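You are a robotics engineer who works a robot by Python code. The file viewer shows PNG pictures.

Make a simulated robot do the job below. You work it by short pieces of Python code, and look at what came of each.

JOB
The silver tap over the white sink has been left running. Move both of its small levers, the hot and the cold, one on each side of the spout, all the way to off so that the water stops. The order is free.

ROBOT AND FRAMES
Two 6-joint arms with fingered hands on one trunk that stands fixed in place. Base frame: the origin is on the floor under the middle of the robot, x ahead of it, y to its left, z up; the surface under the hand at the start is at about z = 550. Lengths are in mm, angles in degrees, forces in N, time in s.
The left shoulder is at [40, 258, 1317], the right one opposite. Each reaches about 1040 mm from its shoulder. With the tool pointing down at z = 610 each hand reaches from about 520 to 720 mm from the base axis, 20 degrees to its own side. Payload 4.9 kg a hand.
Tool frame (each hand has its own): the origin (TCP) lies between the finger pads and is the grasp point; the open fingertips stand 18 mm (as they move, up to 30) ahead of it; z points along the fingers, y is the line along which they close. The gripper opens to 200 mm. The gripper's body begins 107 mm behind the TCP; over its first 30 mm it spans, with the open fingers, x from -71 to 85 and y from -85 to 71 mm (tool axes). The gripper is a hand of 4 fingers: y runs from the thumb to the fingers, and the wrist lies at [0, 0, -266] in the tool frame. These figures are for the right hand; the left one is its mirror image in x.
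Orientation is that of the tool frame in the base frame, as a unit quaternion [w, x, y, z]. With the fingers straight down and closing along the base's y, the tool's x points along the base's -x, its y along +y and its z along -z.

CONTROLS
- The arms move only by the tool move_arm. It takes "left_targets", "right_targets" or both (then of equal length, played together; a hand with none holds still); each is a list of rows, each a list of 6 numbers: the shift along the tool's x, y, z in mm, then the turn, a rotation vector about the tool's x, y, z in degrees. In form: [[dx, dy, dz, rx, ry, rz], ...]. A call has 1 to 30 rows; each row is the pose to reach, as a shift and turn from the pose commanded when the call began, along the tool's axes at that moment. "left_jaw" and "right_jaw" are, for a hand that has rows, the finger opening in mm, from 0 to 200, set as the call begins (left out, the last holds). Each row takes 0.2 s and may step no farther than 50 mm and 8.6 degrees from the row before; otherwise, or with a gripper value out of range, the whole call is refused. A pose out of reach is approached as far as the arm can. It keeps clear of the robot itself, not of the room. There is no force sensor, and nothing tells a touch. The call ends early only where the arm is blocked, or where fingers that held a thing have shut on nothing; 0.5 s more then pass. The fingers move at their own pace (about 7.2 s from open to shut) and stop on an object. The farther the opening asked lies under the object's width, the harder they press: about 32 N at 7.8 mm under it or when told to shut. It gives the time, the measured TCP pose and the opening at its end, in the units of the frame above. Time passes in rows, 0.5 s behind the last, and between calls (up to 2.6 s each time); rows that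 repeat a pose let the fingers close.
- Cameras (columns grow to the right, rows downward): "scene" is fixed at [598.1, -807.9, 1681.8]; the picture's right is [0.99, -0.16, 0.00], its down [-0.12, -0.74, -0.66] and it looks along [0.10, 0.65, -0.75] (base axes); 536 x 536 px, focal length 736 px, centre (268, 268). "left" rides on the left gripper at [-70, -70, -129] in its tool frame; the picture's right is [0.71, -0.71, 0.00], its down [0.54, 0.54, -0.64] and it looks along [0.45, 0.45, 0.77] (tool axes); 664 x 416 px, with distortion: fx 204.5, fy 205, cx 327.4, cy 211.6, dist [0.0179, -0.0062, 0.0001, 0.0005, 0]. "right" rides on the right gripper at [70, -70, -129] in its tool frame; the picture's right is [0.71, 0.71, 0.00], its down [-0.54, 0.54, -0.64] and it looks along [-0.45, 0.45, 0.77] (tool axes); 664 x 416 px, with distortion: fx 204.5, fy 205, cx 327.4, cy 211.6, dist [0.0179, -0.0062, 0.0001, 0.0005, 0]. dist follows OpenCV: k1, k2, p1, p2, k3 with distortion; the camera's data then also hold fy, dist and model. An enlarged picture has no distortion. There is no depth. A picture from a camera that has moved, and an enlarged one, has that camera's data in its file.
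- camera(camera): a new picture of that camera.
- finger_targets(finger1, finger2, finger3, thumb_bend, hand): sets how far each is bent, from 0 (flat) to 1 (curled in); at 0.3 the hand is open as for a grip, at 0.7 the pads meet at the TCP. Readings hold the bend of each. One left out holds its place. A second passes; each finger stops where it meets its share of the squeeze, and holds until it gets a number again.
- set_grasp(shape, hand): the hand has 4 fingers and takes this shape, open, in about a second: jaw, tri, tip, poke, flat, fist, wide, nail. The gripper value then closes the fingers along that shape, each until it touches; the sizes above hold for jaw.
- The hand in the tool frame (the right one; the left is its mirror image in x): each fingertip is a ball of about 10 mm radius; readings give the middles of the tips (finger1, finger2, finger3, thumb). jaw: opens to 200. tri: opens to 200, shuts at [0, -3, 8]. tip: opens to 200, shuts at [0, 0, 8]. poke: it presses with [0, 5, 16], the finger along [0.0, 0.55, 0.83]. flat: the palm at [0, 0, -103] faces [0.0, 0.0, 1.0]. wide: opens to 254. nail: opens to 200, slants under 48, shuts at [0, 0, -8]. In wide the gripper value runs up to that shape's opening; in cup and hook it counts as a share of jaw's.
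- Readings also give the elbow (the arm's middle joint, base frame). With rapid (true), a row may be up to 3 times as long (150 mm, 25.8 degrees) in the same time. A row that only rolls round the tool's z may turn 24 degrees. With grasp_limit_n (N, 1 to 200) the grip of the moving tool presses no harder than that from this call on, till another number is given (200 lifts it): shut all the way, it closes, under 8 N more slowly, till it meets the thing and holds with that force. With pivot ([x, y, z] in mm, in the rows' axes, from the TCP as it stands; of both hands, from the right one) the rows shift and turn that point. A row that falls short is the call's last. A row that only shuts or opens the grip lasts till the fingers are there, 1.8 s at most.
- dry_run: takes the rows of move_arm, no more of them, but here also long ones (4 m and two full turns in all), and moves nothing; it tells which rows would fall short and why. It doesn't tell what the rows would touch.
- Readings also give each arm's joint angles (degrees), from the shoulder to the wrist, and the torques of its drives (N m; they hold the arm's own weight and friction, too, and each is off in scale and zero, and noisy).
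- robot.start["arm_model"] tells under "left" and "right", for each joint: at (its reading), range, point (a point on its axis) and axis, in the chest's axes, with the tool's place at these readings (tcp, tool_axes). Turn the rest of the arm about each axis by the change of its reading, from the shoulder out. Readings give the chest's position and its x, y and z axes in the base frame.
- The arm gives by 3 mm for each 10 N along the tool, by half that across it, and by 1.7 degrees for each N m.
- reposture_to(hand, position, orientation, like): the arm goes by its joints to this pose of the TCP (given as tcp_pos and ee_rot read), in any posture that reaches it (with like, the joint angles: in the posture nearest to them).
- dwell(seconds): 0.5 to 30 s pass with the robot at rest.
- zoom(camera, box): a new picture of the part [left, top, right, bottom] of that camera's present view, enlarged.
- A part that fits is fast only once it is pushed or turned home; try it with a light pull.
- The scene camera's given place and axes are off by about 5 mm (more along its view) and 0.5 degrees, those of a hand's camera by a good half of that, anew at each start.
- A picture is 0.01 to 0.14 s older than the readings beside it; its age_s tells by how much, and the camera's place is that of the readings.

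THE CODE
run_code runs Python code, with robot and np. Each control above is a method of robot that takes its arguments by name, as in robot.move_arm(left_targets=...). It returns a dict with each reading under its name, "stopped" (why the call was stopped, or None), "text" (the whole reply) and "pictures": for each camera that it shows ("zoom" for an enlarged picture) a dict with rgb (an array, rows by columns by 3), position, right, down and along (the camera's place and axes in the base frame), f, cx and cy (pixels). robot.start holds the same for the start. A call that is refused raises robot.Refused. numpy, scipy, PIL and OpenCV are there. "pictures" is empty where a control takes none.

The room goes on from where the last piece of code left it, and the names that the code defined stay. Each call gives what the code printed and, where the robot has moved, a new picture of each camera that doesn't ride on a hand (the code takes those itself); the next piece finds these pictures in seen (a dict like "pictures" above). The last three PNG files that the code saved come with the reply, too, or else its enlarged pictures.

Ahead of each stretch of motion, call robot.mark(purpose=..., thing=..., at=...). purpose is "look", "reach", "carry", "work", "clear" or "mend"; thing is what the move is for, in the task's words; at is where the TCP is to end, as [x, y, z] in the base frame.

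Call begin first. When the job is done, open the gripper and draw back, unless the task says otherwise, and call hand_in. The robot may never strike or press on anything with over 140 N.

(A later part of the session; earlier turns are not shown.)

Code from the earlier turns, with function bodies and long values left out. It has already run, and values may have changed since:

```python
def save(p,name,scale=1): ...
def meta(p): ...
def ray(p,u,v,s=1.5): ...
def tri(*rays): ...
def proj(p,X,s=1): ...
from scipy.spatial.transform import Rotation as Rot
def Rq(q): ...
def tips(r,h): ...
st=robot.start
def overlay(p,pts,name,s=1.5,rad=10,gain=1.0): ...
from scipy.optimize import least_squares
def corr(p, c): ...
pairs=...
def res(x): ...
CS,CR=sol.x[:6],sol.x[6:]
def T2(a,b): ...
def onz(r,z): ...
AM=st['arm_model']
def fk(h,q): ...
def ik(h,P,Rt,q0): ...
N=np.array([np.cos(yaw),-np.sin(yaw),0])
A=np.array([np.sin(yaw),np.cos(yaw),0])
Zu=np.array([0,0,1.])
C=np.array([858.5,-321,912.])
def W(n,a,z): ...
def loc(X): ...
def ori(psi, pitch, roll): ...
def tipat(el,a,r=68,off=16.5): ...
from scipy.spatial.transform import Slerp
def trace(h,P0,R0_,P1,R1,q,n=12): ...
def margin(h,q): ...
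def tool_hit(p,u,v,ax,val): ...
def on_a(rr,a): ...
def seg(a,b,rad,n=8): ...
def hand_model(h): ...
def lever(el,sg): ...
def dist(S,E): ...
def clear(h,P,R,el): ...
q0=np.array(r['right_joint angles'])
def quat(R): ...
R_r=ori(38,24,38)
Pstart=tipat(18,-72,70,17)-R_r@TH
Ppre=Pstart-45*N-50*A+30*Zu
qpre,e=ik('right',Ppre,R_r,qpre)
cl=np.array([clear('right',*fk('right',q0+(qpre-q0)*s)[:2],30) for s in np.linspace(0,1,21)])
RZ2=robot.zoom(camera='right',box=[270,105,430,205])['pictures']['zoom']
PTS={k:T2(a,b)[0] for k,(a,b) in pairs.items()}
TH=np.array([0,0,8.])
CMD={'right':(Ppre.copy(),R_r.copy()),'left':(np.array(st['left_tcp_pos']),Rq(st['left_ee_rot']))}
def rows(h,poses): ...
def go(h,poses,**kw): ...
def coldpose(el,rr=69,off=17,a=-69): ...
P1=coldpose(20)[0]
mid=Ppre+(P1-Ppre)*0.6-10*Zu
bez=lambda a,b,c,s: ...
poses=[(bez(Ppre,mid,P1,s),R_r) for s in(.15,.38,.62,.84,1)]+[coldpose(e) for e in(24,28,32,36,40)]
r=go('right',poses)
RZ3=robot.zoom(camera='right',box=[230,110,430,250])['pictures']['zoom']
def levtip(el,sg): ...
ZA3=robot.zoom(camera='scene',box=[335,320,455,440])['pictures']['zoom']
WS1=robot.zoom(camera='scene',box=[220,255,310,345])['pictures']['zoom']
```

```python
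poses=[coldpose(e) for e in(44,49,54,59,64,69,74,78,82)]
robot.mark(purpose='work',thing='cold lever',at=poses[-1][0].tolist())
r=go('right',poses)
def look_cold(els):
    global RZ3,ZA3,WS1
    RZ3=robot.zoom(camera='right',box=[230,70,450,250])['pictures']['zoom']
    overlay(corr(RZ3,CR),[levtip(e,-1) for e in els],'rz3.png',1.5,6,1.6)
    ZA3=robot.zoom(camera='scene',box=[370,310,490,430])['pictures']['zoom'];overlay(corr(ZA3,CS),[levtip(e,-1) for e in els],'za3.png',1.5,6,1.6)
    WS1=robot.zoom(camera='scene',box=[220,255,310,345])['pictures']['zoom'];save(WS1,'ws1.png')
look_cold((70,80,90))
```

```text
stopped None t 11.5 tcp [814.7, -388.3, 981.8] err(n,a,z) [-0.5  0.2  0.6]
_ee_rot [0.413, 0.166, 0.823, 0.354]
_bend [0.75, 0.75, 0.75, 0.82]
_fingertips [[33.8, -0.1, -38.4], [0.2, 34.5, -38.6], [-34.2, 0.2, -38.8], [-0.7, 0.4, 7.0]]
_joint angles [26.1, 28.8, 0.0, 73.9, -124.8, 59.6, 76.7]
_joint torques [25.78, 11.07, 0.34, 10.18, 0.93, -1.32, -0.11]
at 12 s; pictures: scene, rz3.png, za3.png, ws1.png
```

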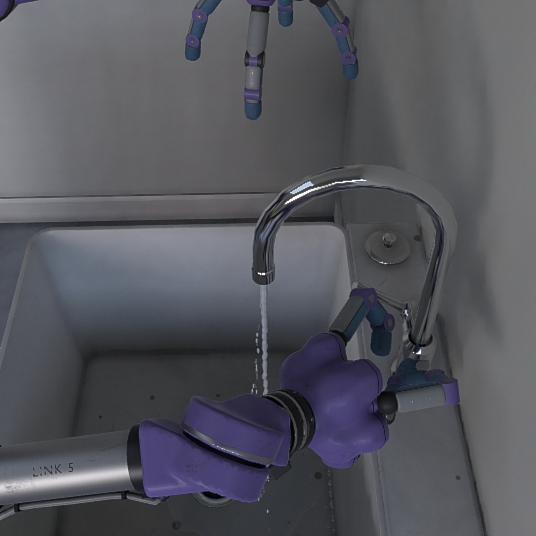

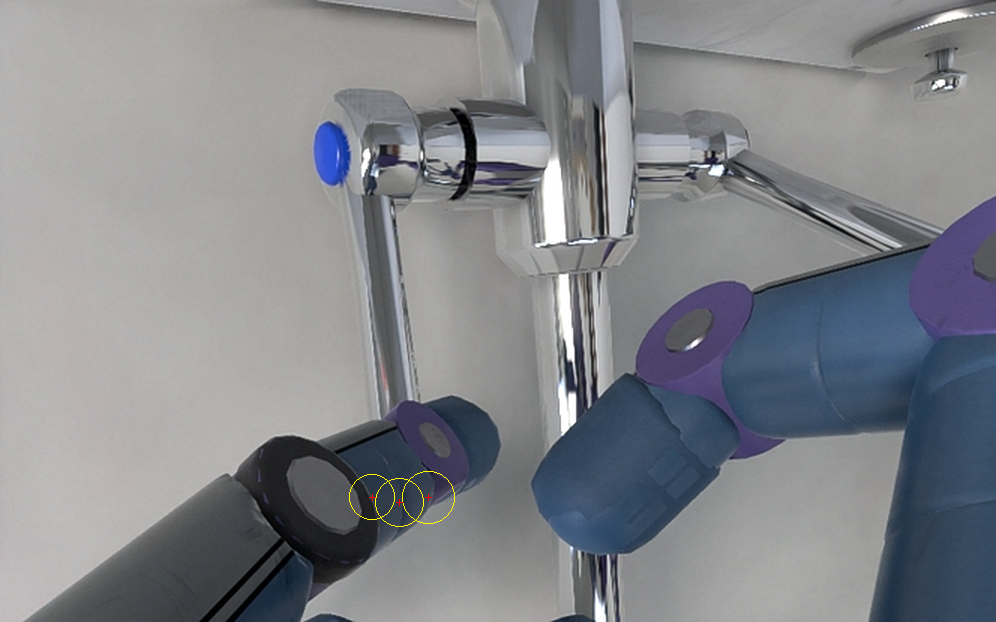

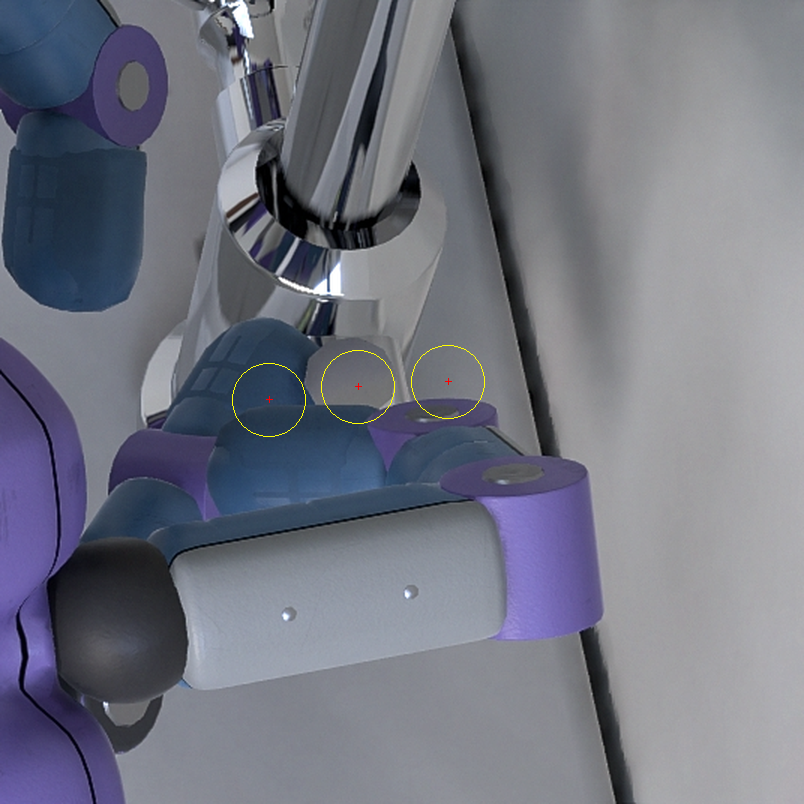

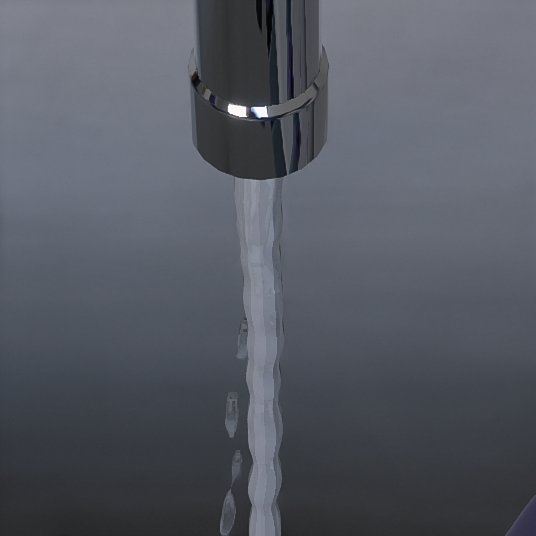

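```python
poses=[coldpose(e) for e in(86,90,93,95,97)]
print(clear('right',*poses[-1],90))
robot.mark(purpose='work',thing='cold lever',at=poses[-1][0].tolist())
r=go('right',poses)
look_cold((80,90,100))
```

```text
[ 32.5   91.93  42.06  77.1  259.07  15.44]
stopped None t 13.7 tcp [829.0, -390.6, 985.8] err(n,a,z) [-4.   0.1  0. ]
_ee_rot [0.409, 0.166, 0.824, 0.356]
_bend [0.75, 0.75, 0.75, 0.81]
_fingertips [[33.8, -0.1, -38.4], [0.2, 34.5, -38.6], [-34.2, 0.2, -38.8], [0.1, 2.1, 7.3]]
_joint angles [29.4, 27.7, 0.0, 70.0, -125.6, 60.9, 74.9]
_joint torques [31.99, 12.62, 0.39, 11.64, 0.74, -3.3, -0.16]
at 14 s; pictures: scene, rz3.png, za3.png, ws1.png
```

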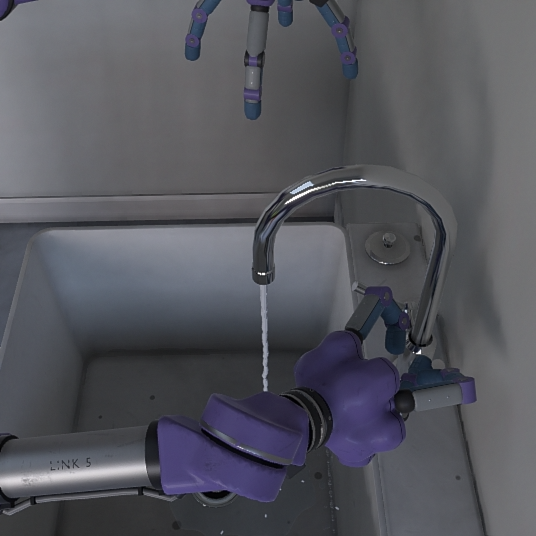

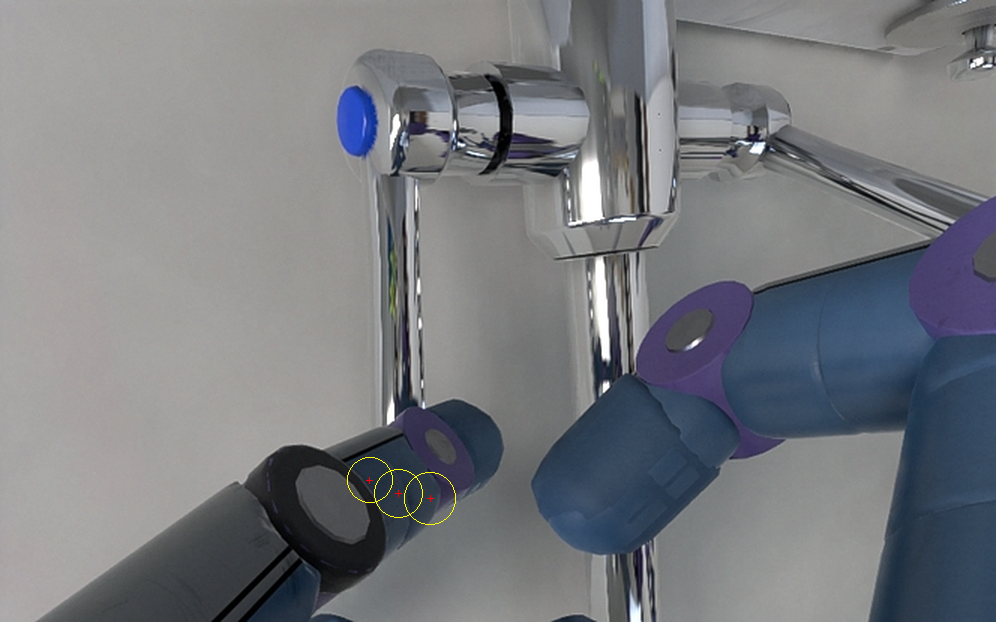

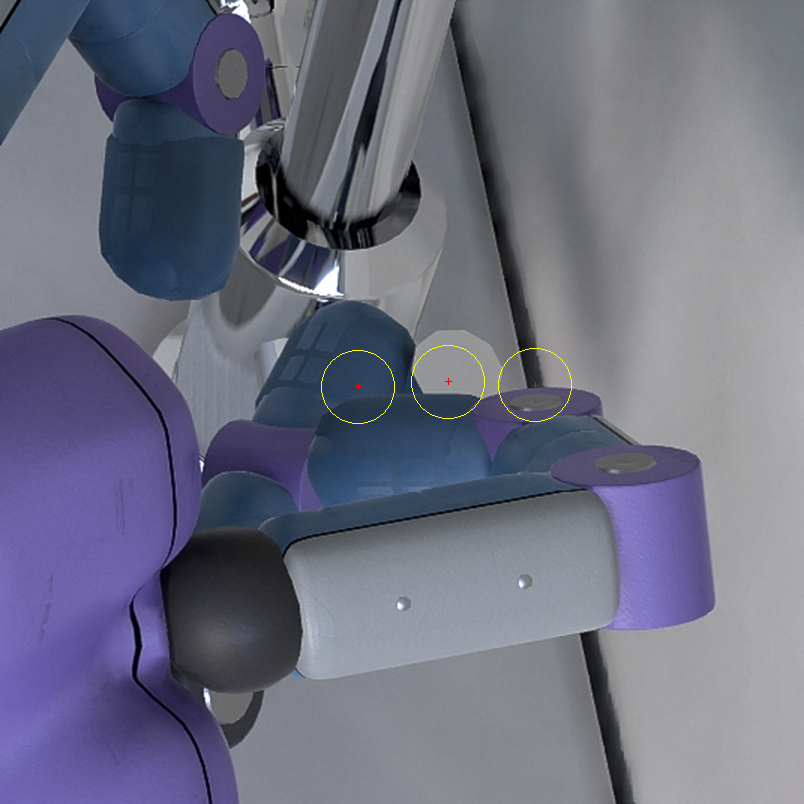

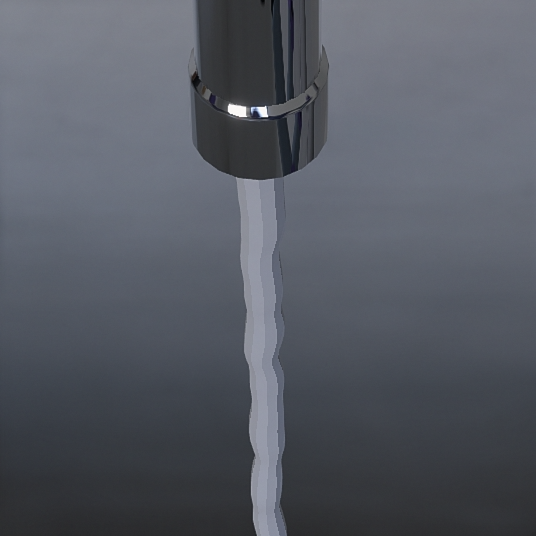

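```python
Pe=CMD['right'][0];Pb=Pe-125*N-125*A+30*Zu
poses=[(bez(Pe,Pe-70*N-25*A,Pb,s),R_r) for s in(.06,.17,.32,.5,.68,.83,.94,1)]
print(np.min([clear('right',P,R,90) for P,R in poses],0))
robot.mark(purpose='clear',thing='cold lever',at=Pb.tolist())
r=go('right',poses)
ZA4=robot.zoom(camera='scene',box=[340,270,490,420])['pictures']['zoom'];overlay(corr(ZA4,CS),[levtip(90,-1),levtip(30,1)],'za4.png',1.5,6,1.6)
for o in[(-44,14,-40),(-46,14,-40),(-46,14,90),(-48,16,-40)]:
    R1=ori(*o)
    ps=[(tipat(20,66,69,17)-R1@TH-45*N+50*A+30*Zu,R1)]+[(tipat(e,66,69,17)-R1@TH,R1) for e in(20,40,60,80,90,97)]
    try: print(o,robot.dry_run(left_targets=rows('left',ps))['text'])
    except robot.Refused as ex: print(ex)
```

```text
[ 40.9   78.06  50.05  69.69 263.96  23.97]
stopped None t 15.8 tcp [689.1, -495.7, 1016.3] err(n,a,z) [-0.8 -0.5  0.5]
_ee_rot [0.414, 0.167, 0.822, 0.353]
_bend [0.75, 0.75, 0.75, 0.8]
_fingertips [[33.8, -0.1, -38.4], [0.2, 34.5, -38.6], [-34.2, 0.2, -38.8], [0.0, -0.6, 7.8]]
_joint angles [2.1, 59.6, 0.0, 89.2, -85.8, 45.1, 77.9]
_joint torques [16.19, 18.14, 0.41, 6.07, 1.11, -0.51, -0.18]
(-44, 14, -40) left hand would fall short: row 1, 2, 3, 4, 5, 6, 7 (row 1: the arm would meet the robot's body; short by 269.0 mm and 157.0 degrees; no clear posture reaches the last pose from here)
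left fingertips at the last pose, as now bent (base frame): [[782.0, -293.0, 913.0], [816.0, -315.0, 1064.0], [937.0, -219.0, 1051.0], [904.0, -197.0, 900.0]]
(-46, 14, -40) left hand would fall short: row 1, 2, 3, 4, 5, 6, 7 (row 1: the arm would meet the robot's body; short by 269.0 mm and 159.0 degrees; no clear posture reaches the last pose from here)
left fingertips at the last pose, as now bent (base frame): [[781.0, -290.0, 913.0], [814.0, -313.0, 1064.0], [939.0, -221.0, 1051.0], [906.0, -199.0, 900.0]]
(-46, 14, 90) left hand would fall short: row 1, 2, 3, 4, 5, 6, 7 (row 1: the arm would meet the robot's body; short by 247.0 mm and 72.0 degrees; no clear posture reaches the last pose from here)
left fingertips at the last pose, as now bent (base frame): [[875.0, -278.0, 1089.0], [950.0, -193.0, 982.0], [845.0, -234.0, 875.0], [770.0, -319.0, 982.0]]
(-48, 16, -40) left hand would fall short: row 1, 2, 3, 4, 5, 6, 7 (row 1: the arm would meet the robot's body; short by 269.0 mm and 160.0 degrees; no clear posture reaches the last pose from here)
left fingertips at the last pose, as now bent (base frame): [[779.0, -285.0, 914.0], [813.0, -314.0, 1063.0], [941.0, -226.0, 1050.0], [907.0, -198.0, 901.0]]
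at 16 s; pictures: scene, za4.png
```

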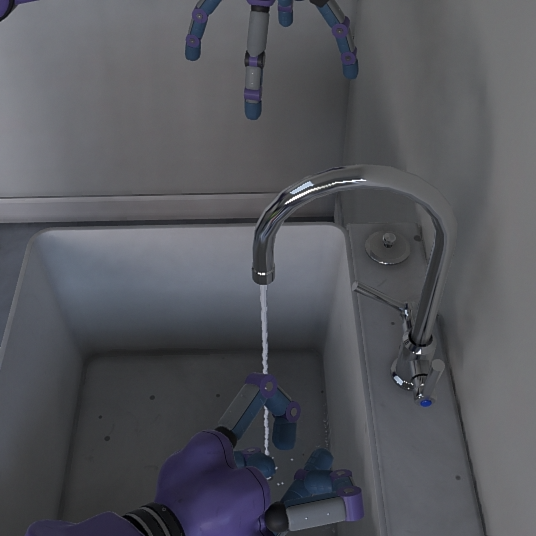

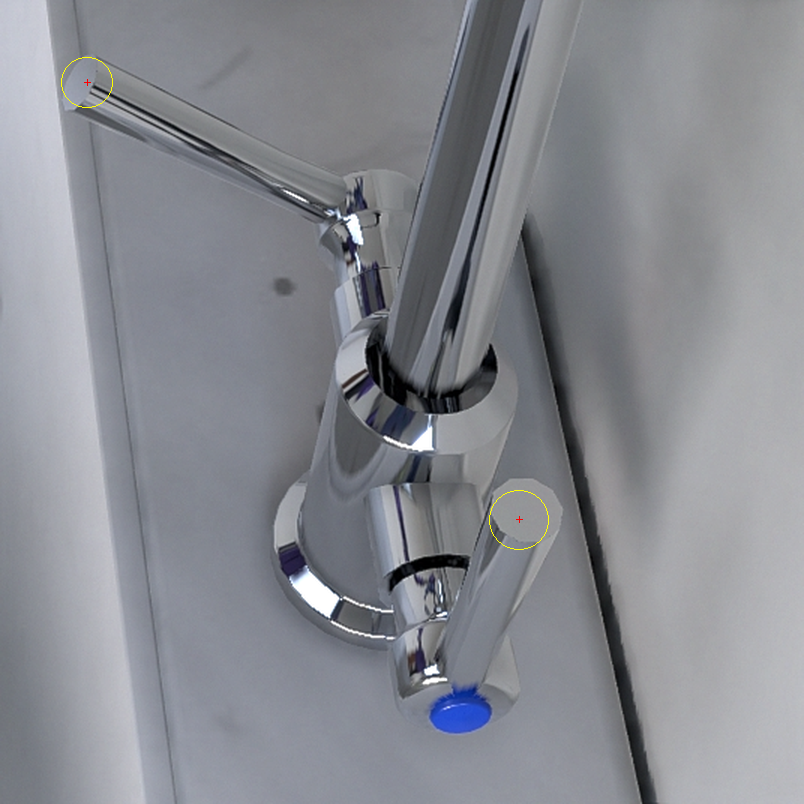

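```python
ql=np.array(AM['left']['at'])
def dry(h,ps):
    try: return robot.dry_run(**{h+'_targets':rows(h,ps)})['text'].split('\n')[0]
    except robot.Refused as ex: return 'REF '+str(ex)
CMD['left']=fk('left',ql)[:2]
CMD['left']=(CMD['left'][0],Rot.from_matrix(CMD['left'][1]).as_matrix())
for q1 in(45,55,62,70):
    qs=[];qa=np.array([q1,-12,0,30,70,-100,120.])
    for s in np.linspace(0,1,9)[1:]: qs.append(ql+(qa-ql)*s)
    for q2 in np.arange(-13,-23.5,-.5): qb=qa.copy();qb[1]=q2;qs.append(qb)
    t=dry('left',[fk('left',q)[:2] for q in qs]);print(q1,t)
    import re
    m=re.search(r'row (\d+)',t)
    if m: print('  first fail',qs[int(m.group(1))-1])
qs=[];qa=np.array([62,-15,0,30,70,-100,120.])
for s in np.linspace(0,1,9)[1:]: qs.append(ql+(qa-ql)*s)
for q4 in np.arange(28,9,-2): qb=qa.copy();qb[3]=q4;qs.append(qb)
print(dry('left',[fk('left',q)[:2] for q in qs]))
```

```text
45 left hand would fall short: row 18, 19, 20, 21, 22, 23, 24, 25, 26, 27, 28, 29 (row 18: the arm would meet the robot's body; short by 3.0 mm and 0.0 degrees; no clear posture reaches the last pose from here)
  first fail [  45.   -17.5    0.    30.    70.  -100.   120. ]
55 left hand would fall short: row 23, 24, 25, 26, 27, 28, 29 (row 23: the arm would meet the robot's body; short by 8.0 mm and 0.0 degrees; no clear posture reaches the last pose from here)
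  first fail [  55.  -20.    0.   30.   70. -100.  120.]
62 left hand would fall short: row 26, 27, 28, 29 (row 26: the arm would meet the robot's body; short by 7.0 mm and 1.0 degrees; no clear posture reaches the last pose from here)
  first fail [  62.   -21.5    0.    30.    70.  -100.   120. ]
70 left hand would fall short: row 29 (row 29: the arm would meet the robot's body; short by 5.0 mm and 0.0 degrees; no clear posture reaches the last pose from here)
  first fail [  70.  -23.    0.   30.   70. -100.  120.]
every row is in reach
at 16 s; pictures: scene
```

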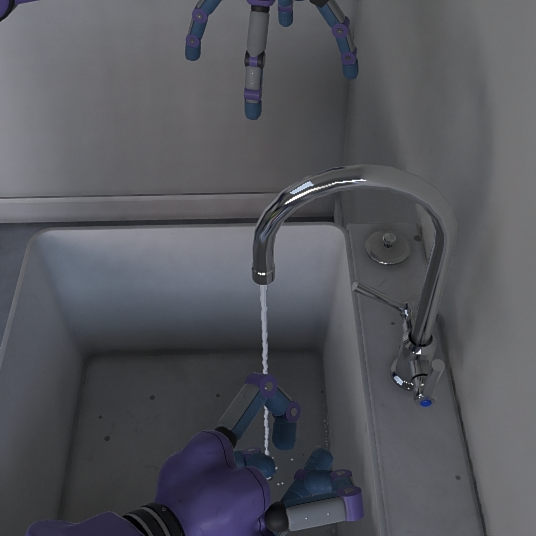

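```python
def q2min(q1): return np.interp(q1,[35,45,55,62,70,80],[-14.3,-17,-19.4,-20.9,-22.6,-23])
G=np.array([(a,b,c) for a in np.arange(40,76,1.) for b in np.arange(-23,-10,.25) for c in np.arange(12,56,2.)])
WR=np.array([fk('left',[a,b,0,c,0,0,0])[2][5] for a,b,c in G])
mq2=(G[:,1]-q2min(G[:,0]))*13;mr=774-np.linalg.norm(WR-[40,258,1317],axis=1);print(mr.min())
mr-=mr.min()
for L,a in((274,70),(295,68),(300,68)):
    for el in(20,30,45,60,75,90,97):
        T=tipat(el,a,69,17);d=np.linalg.norm(WR-T,axis=1);ok=np.abs(d-L)<1
        sc=np.where(ok,np.minimum(mq2,mr),-99);i=sc.argmax();v=(T-WR[i])/d[i]
        print(L,el,'margin mm',round(sc[i],1),G[i],'wrist',loc(WR[i]),'psi',np.degrees(np.arctan2(v@A,v@N)).round(1),'pitch',np.degrees(-np.arcsin(v[2])).round(1))
```

```text
0.4248742165203794
274 20 margin mm 0.4 [ 58. -20.  14.] wrist [-203.3  288.6  105.4] psi -58.7 pitch 20.9
274 30 margin mm 1.0 [ 57.   -19.75  16.  ] wrist [-202.8  292.7  106.1] psi -58.9 pitch 18.3
274 45 margin mm 1.0 [ 60.   -20.25  16.  ] wrist [-189.3  288.5  142.4] psi -59.5 pitch 22.6
274 60 margin mm 0.6 [ 58. -20.  16.] wrist [-198.3  290.2  118.3] psi -55.9 pitch 14.1
274 75 margin mm 0.0 [ 65.  -21.5  12. ] wrist [-179.6  272.6  178.2] psi -54.4 pitch 24.9
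274 90 margin mm -11.1 [ 62.   -21.75  12.  ] wrist [-192.8  267.3  143.3] psi -48.3 pitch 15.7
274 97 margin mm -20.8 [ 62.  -22.5  12. ] wrist [-194.6  257.6  145. ] psi -45.2 pitch 15.7
295 20 margin mm 4.3 [ 56. -19.  22.] wrist [-193.   307.2  131.7] psi -62.9 pitch 24.8
295 30 margin mm 5.8 [ 54.  -18.5  24. ] wrist [-198.   314.1  120.1] psi -62.2 pitch 19.8
295 45 margin mm 5.8 [ 57.   -19.25  24.  ] wrist [-185.3  306.7  157.4] psi -62.5 pitch 24.1
295 60 margin mm 5.8 [ 58.  -19.5  24. ] wrist [-181.6  304.2  170. ] psi -60.7 pitch 23.7
295 75 margin mm 4.3 [ 60. -20.  22.] wrist [-177.6  297.1  181.7] psi -58.0 pitch 23.8
295 90 margin mm 3.0 [ 59. -20.  20.] wrist [-185.1  294.5  156.3] psi -53.4 pitch 17.2
295 97 margin mm 1.0 [ 63.   -20.75  16.  ] wrist [-177.7  284.   179.2] psi -51.9 pitch 21.6
300 20 margin mm 5.8 [ 55.   -18.75  24.  ] wrist [-193.5  311.7  132.5] psi -63.2 pitch 24.6
300 30 margin mm 7.6 [ 54.  -18.5  26. ] wrist [-194.3  316.3  133.4] psi -63.1 pitch 22.2
300 45 margin mm 7.6 [ 56. -19.  26.] wrist [-186.1  311.3  158.3] psi -62.8 pitch 24.0
300 60 margin mm 7.6 [ 54.  -18.5  26. ] wrist [-194.3  316.3  133.4] psi -59.7 pitch 15.9
300 75 margin mm 5.8 [ 59.   -19.75  24.  ] wrist [-178.1  301.6  182.6] psi -58.4 pitch 23.7
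300 90 margin mm 4.3 [ 57.  -19.5  22. ] wrist [-189.2  301.5  144.7] psi -53.6 pitch 14.6
300 97 margin mm 3.0 [ 59. -20.  20.] wrist [-185.1  294.5  156.3] psi -52.1 pitch 16.6
at 16 s; pictures: none, as the robot has not moved
```

```python
from scipy.optimize import brentq
F2=np.array([0,110,8.]);WV=F2+[0,0,266];LW=np.linalg.norm(WV)
def pose_from(T,Wp,roll=135):
    v=(T-Wp)/np.linalg.norm(T-Wp)
    s=least_squares(lambda x:ori(x[0],x[1],roll)@WV/LW-v,[-70,5]);R=ori(*s.x,roll)
    return (T-R@F2,R)
def hotpose(el,a=71,rr=70,off=17,info=False):
    T=tipat(el,a,rr,off);q1=np.interp(el,[20,60,97],[53,55.5,59]);q4=np.interp(el,[20,60,97],[26,26,21])
    q2=brentq(lambda b:np.linalg.norm(fk('left',[q1,b,0,q4,0,0,0])[2][5]-T)-LW,-27,-12)
    if info: print(el,round(q1,1),round(q2,2),'limit',round(q2min(q1),2),q4)
    return pose_from(T,fk('left',[q1,q2,0,q4,0,0,0])[2][5])
arc=[hotpose(e,info=True) for e in(20,30,45,60,75,85,90,94,97,100,103)]
P20,R20=arc[0]
PpreL=P20-28*N+62*A+12*Zu
qL,e=ik('left',PpreL,R20,[55,-15,0,30,90,-50,50]);print(PpreL,qL,e)
qs=[ql+(qL-ql)*s for s in np.linspace(0,1,11)[1:]]
print(dry('left',[fk('left',q)[:2] for q in qs]+arc))
for q in qs:
    p,R,pts=fk('left',q);print(loc(p),[loc(p+R@np.array(t)).round() for t in([-110,0,8],[0,110,8],[25,0,8],[0,-25,8])])
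for P,R in arc: print(ik('left',P,R,qL)[0].round(1),[loc(P+R@np.array(t)).round() for t in([-110,0,8],[0,110,8],[25,0,8],[0,-25,8])])
R4=robot.camera(camera='right')['pictures']['right'];save(R4,'r4.png',1.5)
RZ4=robot.zoom(camera='right',box=[300,80,440,170])['pictures']['zoom']
overlay(corr(RZ4,CR),[levtip(90,-1),levtip(30,1),PTS['blue']],'rz4.png',2,6,1.6)
```

```text
20 53.0 -18.84 limit -18.92 26.0
30 53.6 -18.64 limit -19.07 26.0
45 54.6 -18.62 limit -19.29 26.0
60 55.5 -18.93 limit -19.51 26.0
75 56.9 -19.22 limit -19.81 23.972972972972972
85 57.9 -19.66 limit -20.01 22.62162162162162
90 58.3 -19.96 limit -20.12 21.945945945945944
94 58.7 -20.24 limit -20.2 21.405405405405403
97 59.0 -20.47 limit -20.26 21.0
100 59.0 -20.76 limit -20.26 21.0
103 59.0 -21.08 limit -20.26 21.0
[ 703.34 -180.07 1010.11] [ 41.02 -15.49   0.    49.59  97.83 -93.16  76.23] 2.7169960293581623e-13
left hand would fall short: row 11, 20, 21 (row 11: the arm would meet the robot's body; short by 37.0 mm and 0.0 degrees; no clear posture reaches the last pose from here)
[-184.9  313.5  162.4] [array([-80., 279., 157.]), array([-152.,  416.,  137.]), array([-209.,  320.,  154.]), array([-192.,  289.,  158.])]
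[-190.3  275.8  139.6] [array([-89., 233., 140.]), array([-150.,  370.,   98.]), array([-214.,  283.,  130.]), array([-200.,  251.,  140.])]
[-195.3  240.2  123. ] [array([-97., 191., 132.]), array([-148.,  323.,   68.]), array([-218.,  247.,  112.]), array([-207.,  217.,  127.])]
[-199.1  207.6  111.8] [array([-104.,  156.,  132.]), array([-146.,  278.,   46.]), array([-221.,  214.,   99.]), array([-212.,  186.,  119.])]
[-201.1  178.9  105.2] [array([-109.,  128.,  136.]), array([-143.,  237.,   31.]), array([-223.,  184.,   91.]), array([-215.,  159.,  115.])]
[-200.9  155.   102. ] [array([-111.,  108.,  145.]), array([-139.,  201.,   23.]), array([-222.,  158.,   86.]), array([-215.,  137.,  114.])]
[-198.1  136.3  101. ] [array([-110.,   97.,  155.]), array([-132.,  172.,   20.]), array([-218.,  136.,   84.]), array([-213.,  120.,  115.])]
[-192.8  123.3  100.9] [array([-107.,   95.,  164.]), array([-123.,  150.,   20.]), array([-212.,  121.,   83.]), array([-208.,  108.,  116.])]
[-185.   116.1  100.4] [array([-102.,  100.,  171.]), array([-112.,  137.,   20.]), array([-203.,  110.,   82.]), array([-200.,  102.,  116.])]
[-175.3  114.9   98.1] [array([-95., 112., 174.]), array([-100.,  133.,   20.]), array([-192.,  106.,   80.]), array([-191.,  101.,  114.])]
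[ 53.1 -18.9   0.   25.9  97.3 -82.4  61.5] [array([-67.,  50., 162.]), array([-72.,  71.,   8.]), array([-164.,   44.,   68.]), array([-163.,   39.,  102.])]
[ 53.7 -18.7   0.   25.9  98.9 -83.2  62. ] [array([-66.,  53., 175.]), array([-69.,  71.,  20.]), array([-161.,   46.,   80.]), array([-161.,   42.,  115.])]
[ 54.6 -18.6   0.   25.9 100.2 -82.8  62.3] [array([-59.,  57., 192.]), array([-62.,  71.,  38.]), array([-154.,   46.,   97.]), array([-153.,   43.,  132.])]
[ 55.6 -18.9   0.   25.9  99.9 -80.3  62.3] [array([-47.,  58., 207.]), array([-50.,  71.,  52.]), array([-141.,   44.,  112.]), array([-141.,   41.,  147.])]
[ 57.  -19.2   0.   23.8 101.  -76.2  59.5] [array([-32.,  63., 218.]), array([-34.,  71.,  63.]), array([-125.,   41.,  123.]), array([-124.,   39.,  158.])]
[ 58.  -19.7   0.   22.4 100.8 -72.4  57.6] [array([-20.,  64., 224.]), array([-23.,  71.,  68.]), array([-112.,   37.,  128.]), array([-112.,   35.,  164.])]
[ 58.4 -20.    0.   21.7 100.4 -70.2  56.6] [array([-14.,  64., 225.]), array([-17.,  71.,  70.]), array([-105.,   35.,  130.]), array([-105.,   33.,  165.])]
[ 58.8 -20.2   0.   21.2  99.9 -68.3  55.8] [array([ -9.,  64., 226.]), array([-12.,  71.,  71.]), array([-100.,   33.,  131.]), array([-99.,  31., 166.])]
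[ 59.1 -20.5   0.   20.8  99.5 -66.7  55.3] [array([ -5.,  63., 227.]), array([-8., 71., 72.]), array([-95.,  31., 132.]), array([-94.,  29., 167.])]
[ 59.1 -20.8   0.   20.7  98.9 -65.   54.8] [array([ -1.,  63., 227.]), array([-5., 71., 72.]), array([-90.,  29., 132.]), array([-90.,  28., 167.])]
[ 59.1 -21.1   0.   20.7  98.2 -63.2  54.3] [array([  3.,  63., 227.]), array([-1., 71., 72.]), array([-86.,  27., 132.]), array([-85.,  26., 167.])]
at 16 s; pictures: scene, r4.png, rz4.png
```

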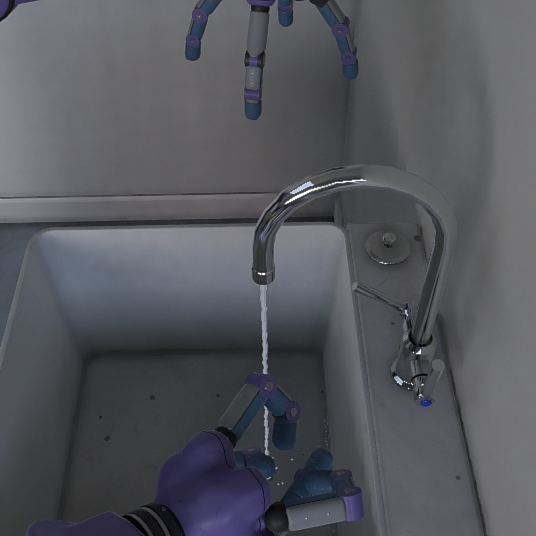

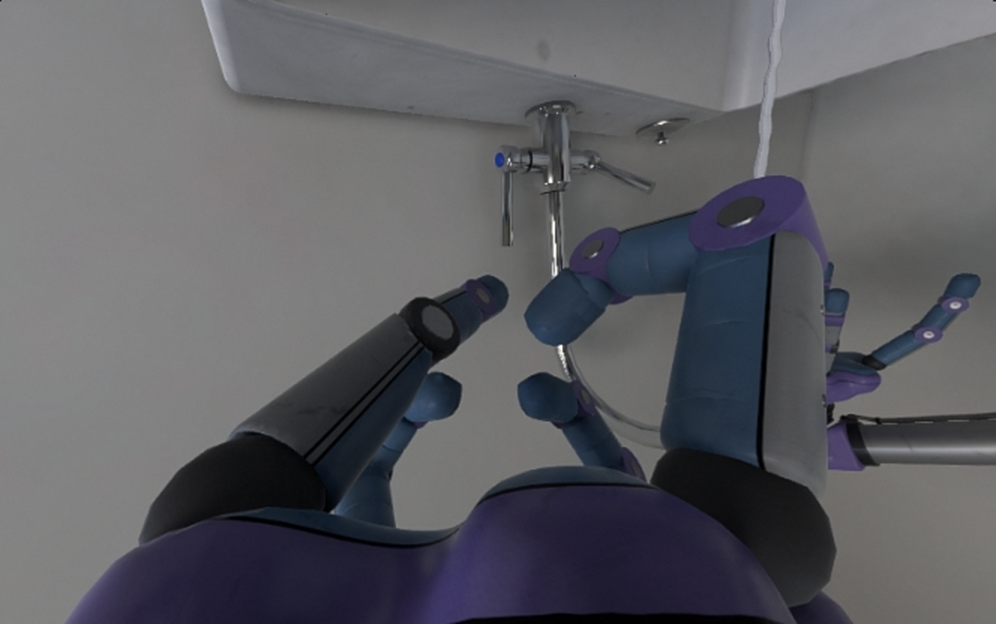

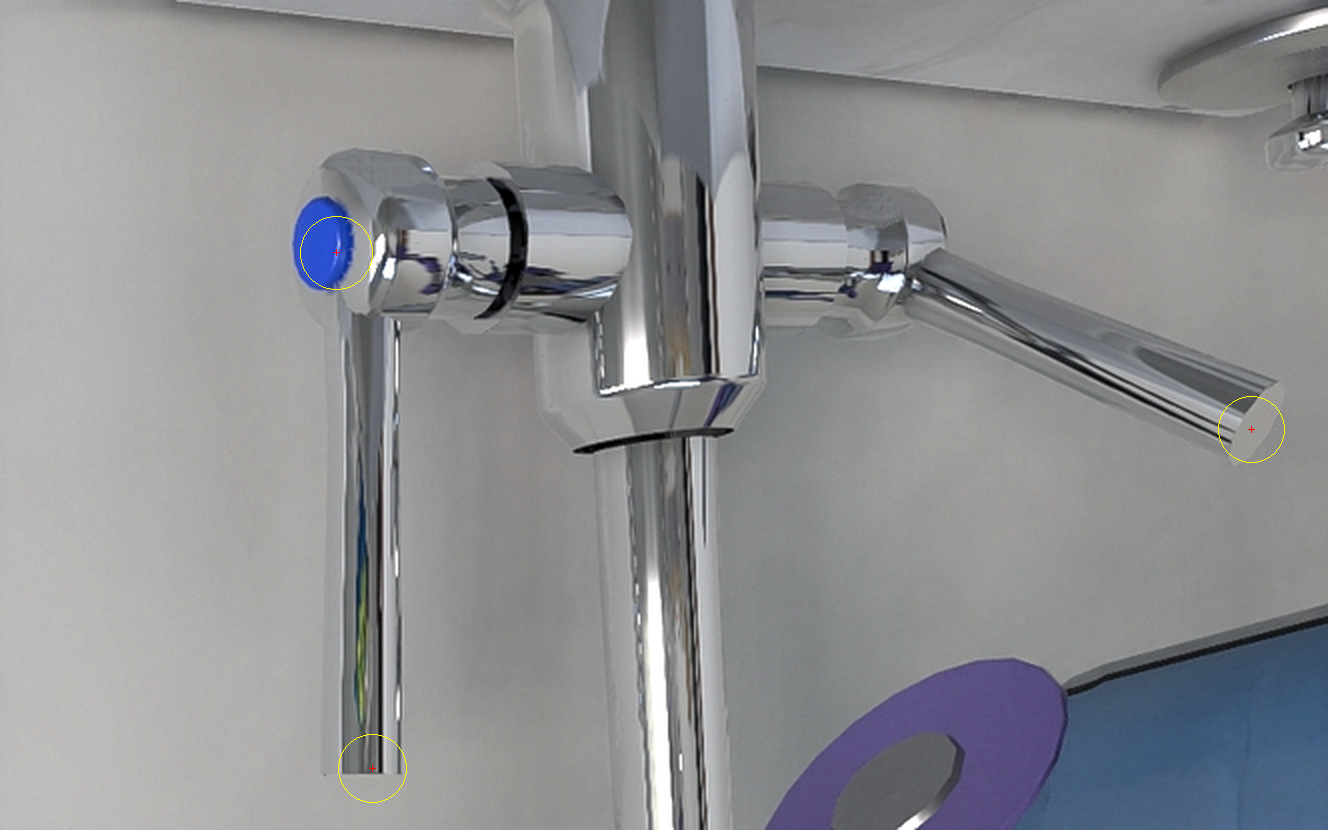

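```python
def hotpose(el,a=71,rr=70,off=17,info=False):
    T=tipat(el,a,rr,off);q1=np.interp(el,[20,60,100],[54.5,57,60.5]);q4=np.interp(el,[20,60,100],[23,23.5,18.5])
    q2=brentq(lambda b:np.linalg.norm(fk('left',[q1,b,0,q4,0,0,0])[2][5]-T)-LW,-27,-12)
    if info: print(el,round(q1,1),round(q2,2),'limit',round(q2min(q1),2),round(q4,1))
    return pose_from(T,fk('left',[q1,q2,0,q4,0,0,0])[2][5])
arc=[hotpose(e,info=True) for e in(22,30,45,60,75,85,90,94,97,100)]
P20,R20=arc[0]
PpreL=P20-2*N+52*A+4*Zu
qL,e=ik('left',PpreL,R20,[55,-15,0,30,90,-50,50]);print(PpreL,qL,e)
qs=[ql+(qL-ql)*s for s in np.linspace(0,1,11)[1:]]
print(dry('left',[fk('left',q)[:2] for q in qs]+arc))
def left_model():
    S=[]
    for d,op in(([-1,0],1),([0,1],1),([1,0],0),([0,-1],0)):
        P=lambda rr,z:[d[0]*rr,d[1]*rr,z]
        J=[P(55,-112),P(92,-59),P(112,-20),P(110,8)] if op else [P(55,-112),P(62,-48),P(32,-18),P(25,8)]
        for a,b,rad in zip(J,J[1:],(15,13,11.5)): S+=seg(a,b,rad)
    S+=[np.r_[0,0,-165,72],np.r_[0,0,-215,60],np.r_[0,0,-266,70],np.r_[-70,-70,-135,28]]
    return np.array(S)
_hm=hand_model
hand_model=lambda h: left_model() if h=='left' else _hm(h)
print('wall deck spout water plug lever')
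print(np.min([clear('left',*fk('left',q)[:2],30) for q in qs],0))
for (P,R),e in zip(arc,(30,30,45,60,75,85,90,90,90,90)): print(clear('left',P,R,e).round())
```

```text
22 54.6 -18.44 limit -19.31 23.0
30 55.1 -18.33 limit -19.43 23.1
45 56.1 -18.36 limit -19.63 23.3
60 57.0 -18.7 limit -19.83 23.5
75 58.3 -19.02 limit -20.11 21.6
85 59.2 -19.46 limit -20.3 20.4
90 59.6 -19.76 limit -20.39 19.8
94 60.0 -20.05 limit -20.47 19.2
97 60.2 -20.28 limit -20.52 18.9
100 60.5 -20.54 limit -20.58 18.5
[ 727.67 -191.95 1004.64] [ 50.17 -14.89   0.    32.71 101.22 -89.47  66.88] 1.6191231048659875e-13
every row is in reach
wall deck spout water plug lever
[111.2   54.21  69.93  77.58  71.79  36.68]
[109.  50.  39.  33.  99.   9.]
[108.  60.  35.  35. 104.  -1.]
[100.  77.  34.  40. 111.  -1.]
[ 88.  91.  40.  47. 118.  -1.]
[ 74. 101.  44.  59. 122.  -1.]
[ 62. 106.  41.  69. 123.  -1.]
[ 56. 108.  40.  69. 124.  -1.]
[ 51. 109.  39.  69. 124.  -6.]
[ 47. 110.  39.  69. 125.  -9.]
[ 42. 110.  38.  69. 125. -12.]
at 16 s; pictures: scene
```

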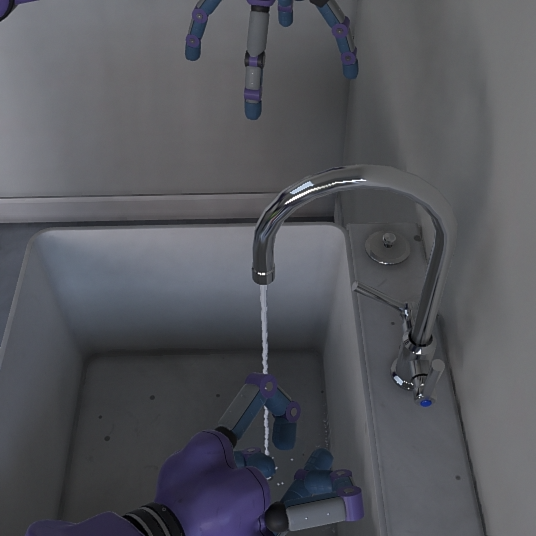

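```python
robot.mark(purpose='reach',thing='hot lever',at=PpreL.tolist())
r=robot.finger_targets(finger3=0.64,thumb_bend=0.64,hand='left');print(r['left_bend'],r['left_fingertips'])
u=np.linspace(0,1,19)[1:];ss=0.35*u+0.65*(3*u**2-2*u**3)
poses=[]
for s in ss:
    p,R,_=fk('left',ql+(qL-ql)*s);poses.append((p,Rot.from_matrix(R).as_matrix()))
r=go('left',poses)
print([loc(t) for t in tips(r,'left')])
L1=robot.camera(camera='left')['pictures']['left'];save(L1,'l1.png',1.5)
def look_hot(els):
    global RZ5,ZB5
    t=tips(r,'left')[1]
    RZ5=robot.zoom(camera='right',box=[350,85,490,175])['pictures']['zoom']
    overlay(corr(RZ5,CR),[levtip(e,1) for e in els]+[t],'rz5.png',1.5,6,1.6)
    ZB5=robot.zoom(camera='scene',box=[330,230,450,350])['pictures']['zoom'];overlay(corr(ZB5,CS),[levtip(e,1) for e in els]+[t],'zb5.png',1.5,6,1.6)
look_hot((30,))
```

```text
[0.3, 0.3, 0.52, 0.64] [[-109.6, -0.2, 7.8], [0.2, 110.1, 8.2], [53.4, 0.4, 12.4], [0.5, -26.3, 8.3]]
stopped None t 21.7 tcp [727.2, -190.6, 1005.2] err(n,a,z) [-0.7  1.3  0.6]
_ee_rot [0.262, 0.274, 0.697, -0.609]
_bend [0.3, 0.3, 0.64, 0.64]
_fingertips [[-109.6, -0.2, 7.8], [0.2, 110.1, 8.2], [25.7, -0.1, 7.9], [0.4, -25.2, 8.2]]
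_joint angles [50.2, -14.8, 0.0, 32.6, 101.3, -89.5, 67.0]
_joint torques [31.5, -8.7, 1.31, 10.02, 1.42, 1.46, -0.02]
[array([-70.5, 106. , 169. ]), array([-74.4, 124.1,  14.4]), array([-167. ,   99.3,   74.4]), array([-165.9,   94.8,  109.7])]
at 22 s; pictures: scene, l1.png, rz5.png, zb5.png
```

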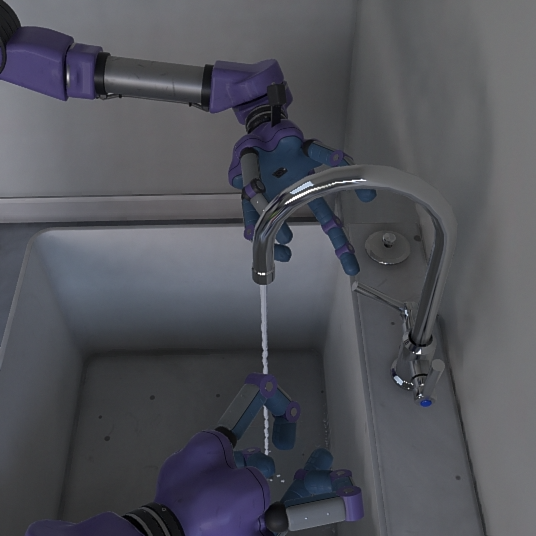

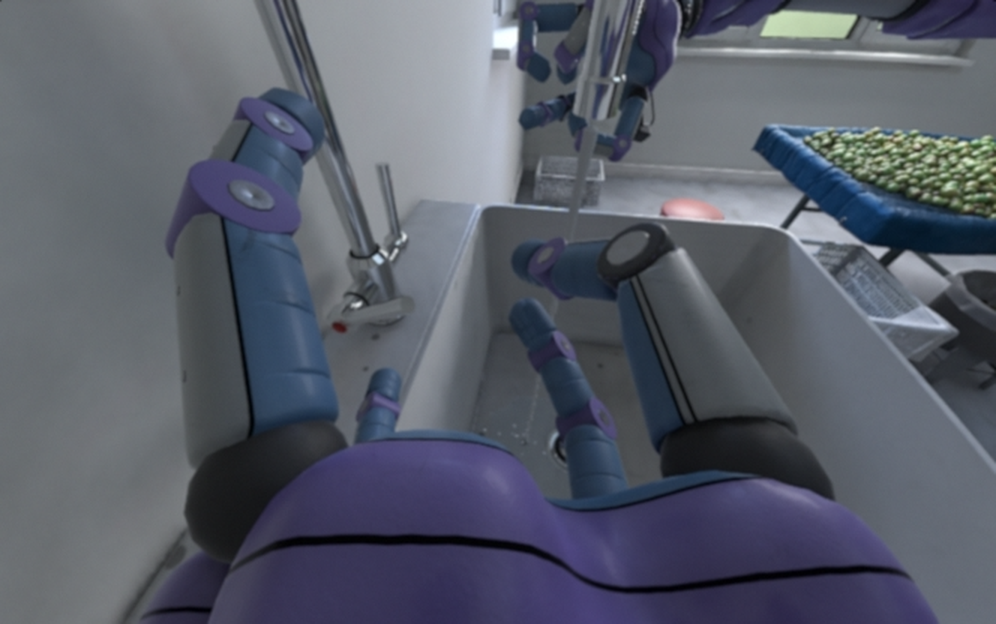

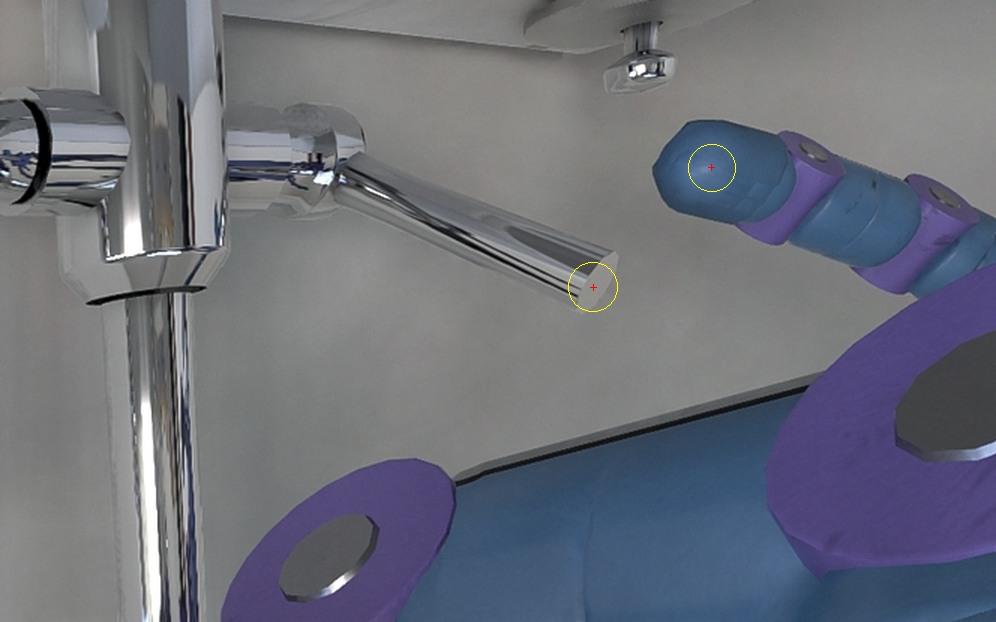

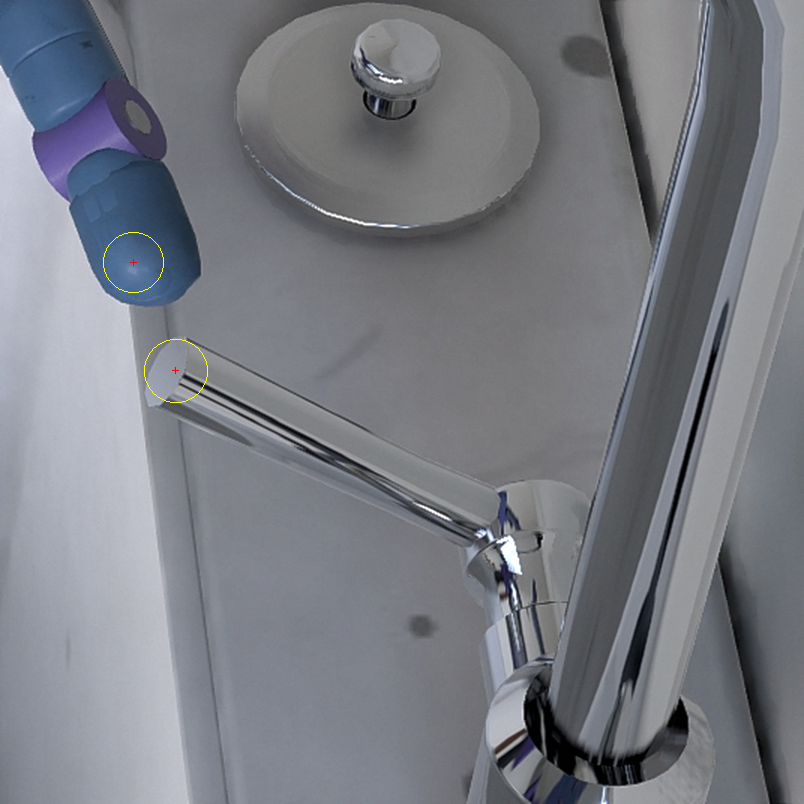

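```python
HP=lambda e: hotpose(e,a=69.5,rr=69)
P20,R20=HP(22);Pc,Rc=CMD['left']
sl=Slerp([0,1],Rot.from_matrix([Rc,R20]))
poses=[(Pc+(P20-Pc)*s,sl(s).as_matrix()) for s in(.15,.4,.65,.87,1)]+[HP(e) for e in(26,30,34,39,44,49,54,59,64,69,74,78)]
t=dry('left',poses+[HP(e) for e in(85,90,94,96)]);print(t)
if t.startswith('every'):
    robot.mark(purpose='work',thing='hot lever',at=poses[-1][0].tolist())
    r=go('left',poses)
    LZ=robot.zoom(camera='left',box=[190,180,350,290])['pictures']['zoom'];save(LZ,'lz.png',1.5)
    RZ5=robot.zoom(camera='right',box=[325,85,465,175])['pictures']['zoom'];overlay(corr(RZ5,CR),[levtip(e,1) for e in(70,80,90)],'rz5.png',1.5,6,1.6)
    ZB5=robot.zoom(camera='scene',box=[350,230,470,350])['pictures']['zoom'];overlay(corr(ZB5,CS),[levtip(e,1) for e in(70,80,90)],'zb5.png',1.5,6,1.6)
```

```text
every row is in reach
stopped None t 25.5 tcp [760.5, -255.1, 1055.8] err(n,a,z) [-0.7 -0.3  1.7]
_ee_rot [0.301, 0.229, 0.692, -0.614]
_bend [0.3, 0.3, 0.64, 0.64]
_fingertips [[-109.6, -0.2, 7.8], [1.9, 108.6, 7.7], [25.7, -0.1, 7.9], [0.4, -25.2, 8.2]]
_joint angles [58.2, -19.4, 0.0, 22.2, 100.8, -75.4, 59.6]
_joint torques [32.04, -8.28, 1.53, 10.43, 1.3, 1.6, -0.15]
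at 26 s; pictures: scene, lz.png, rz5.png, zb5.png
```

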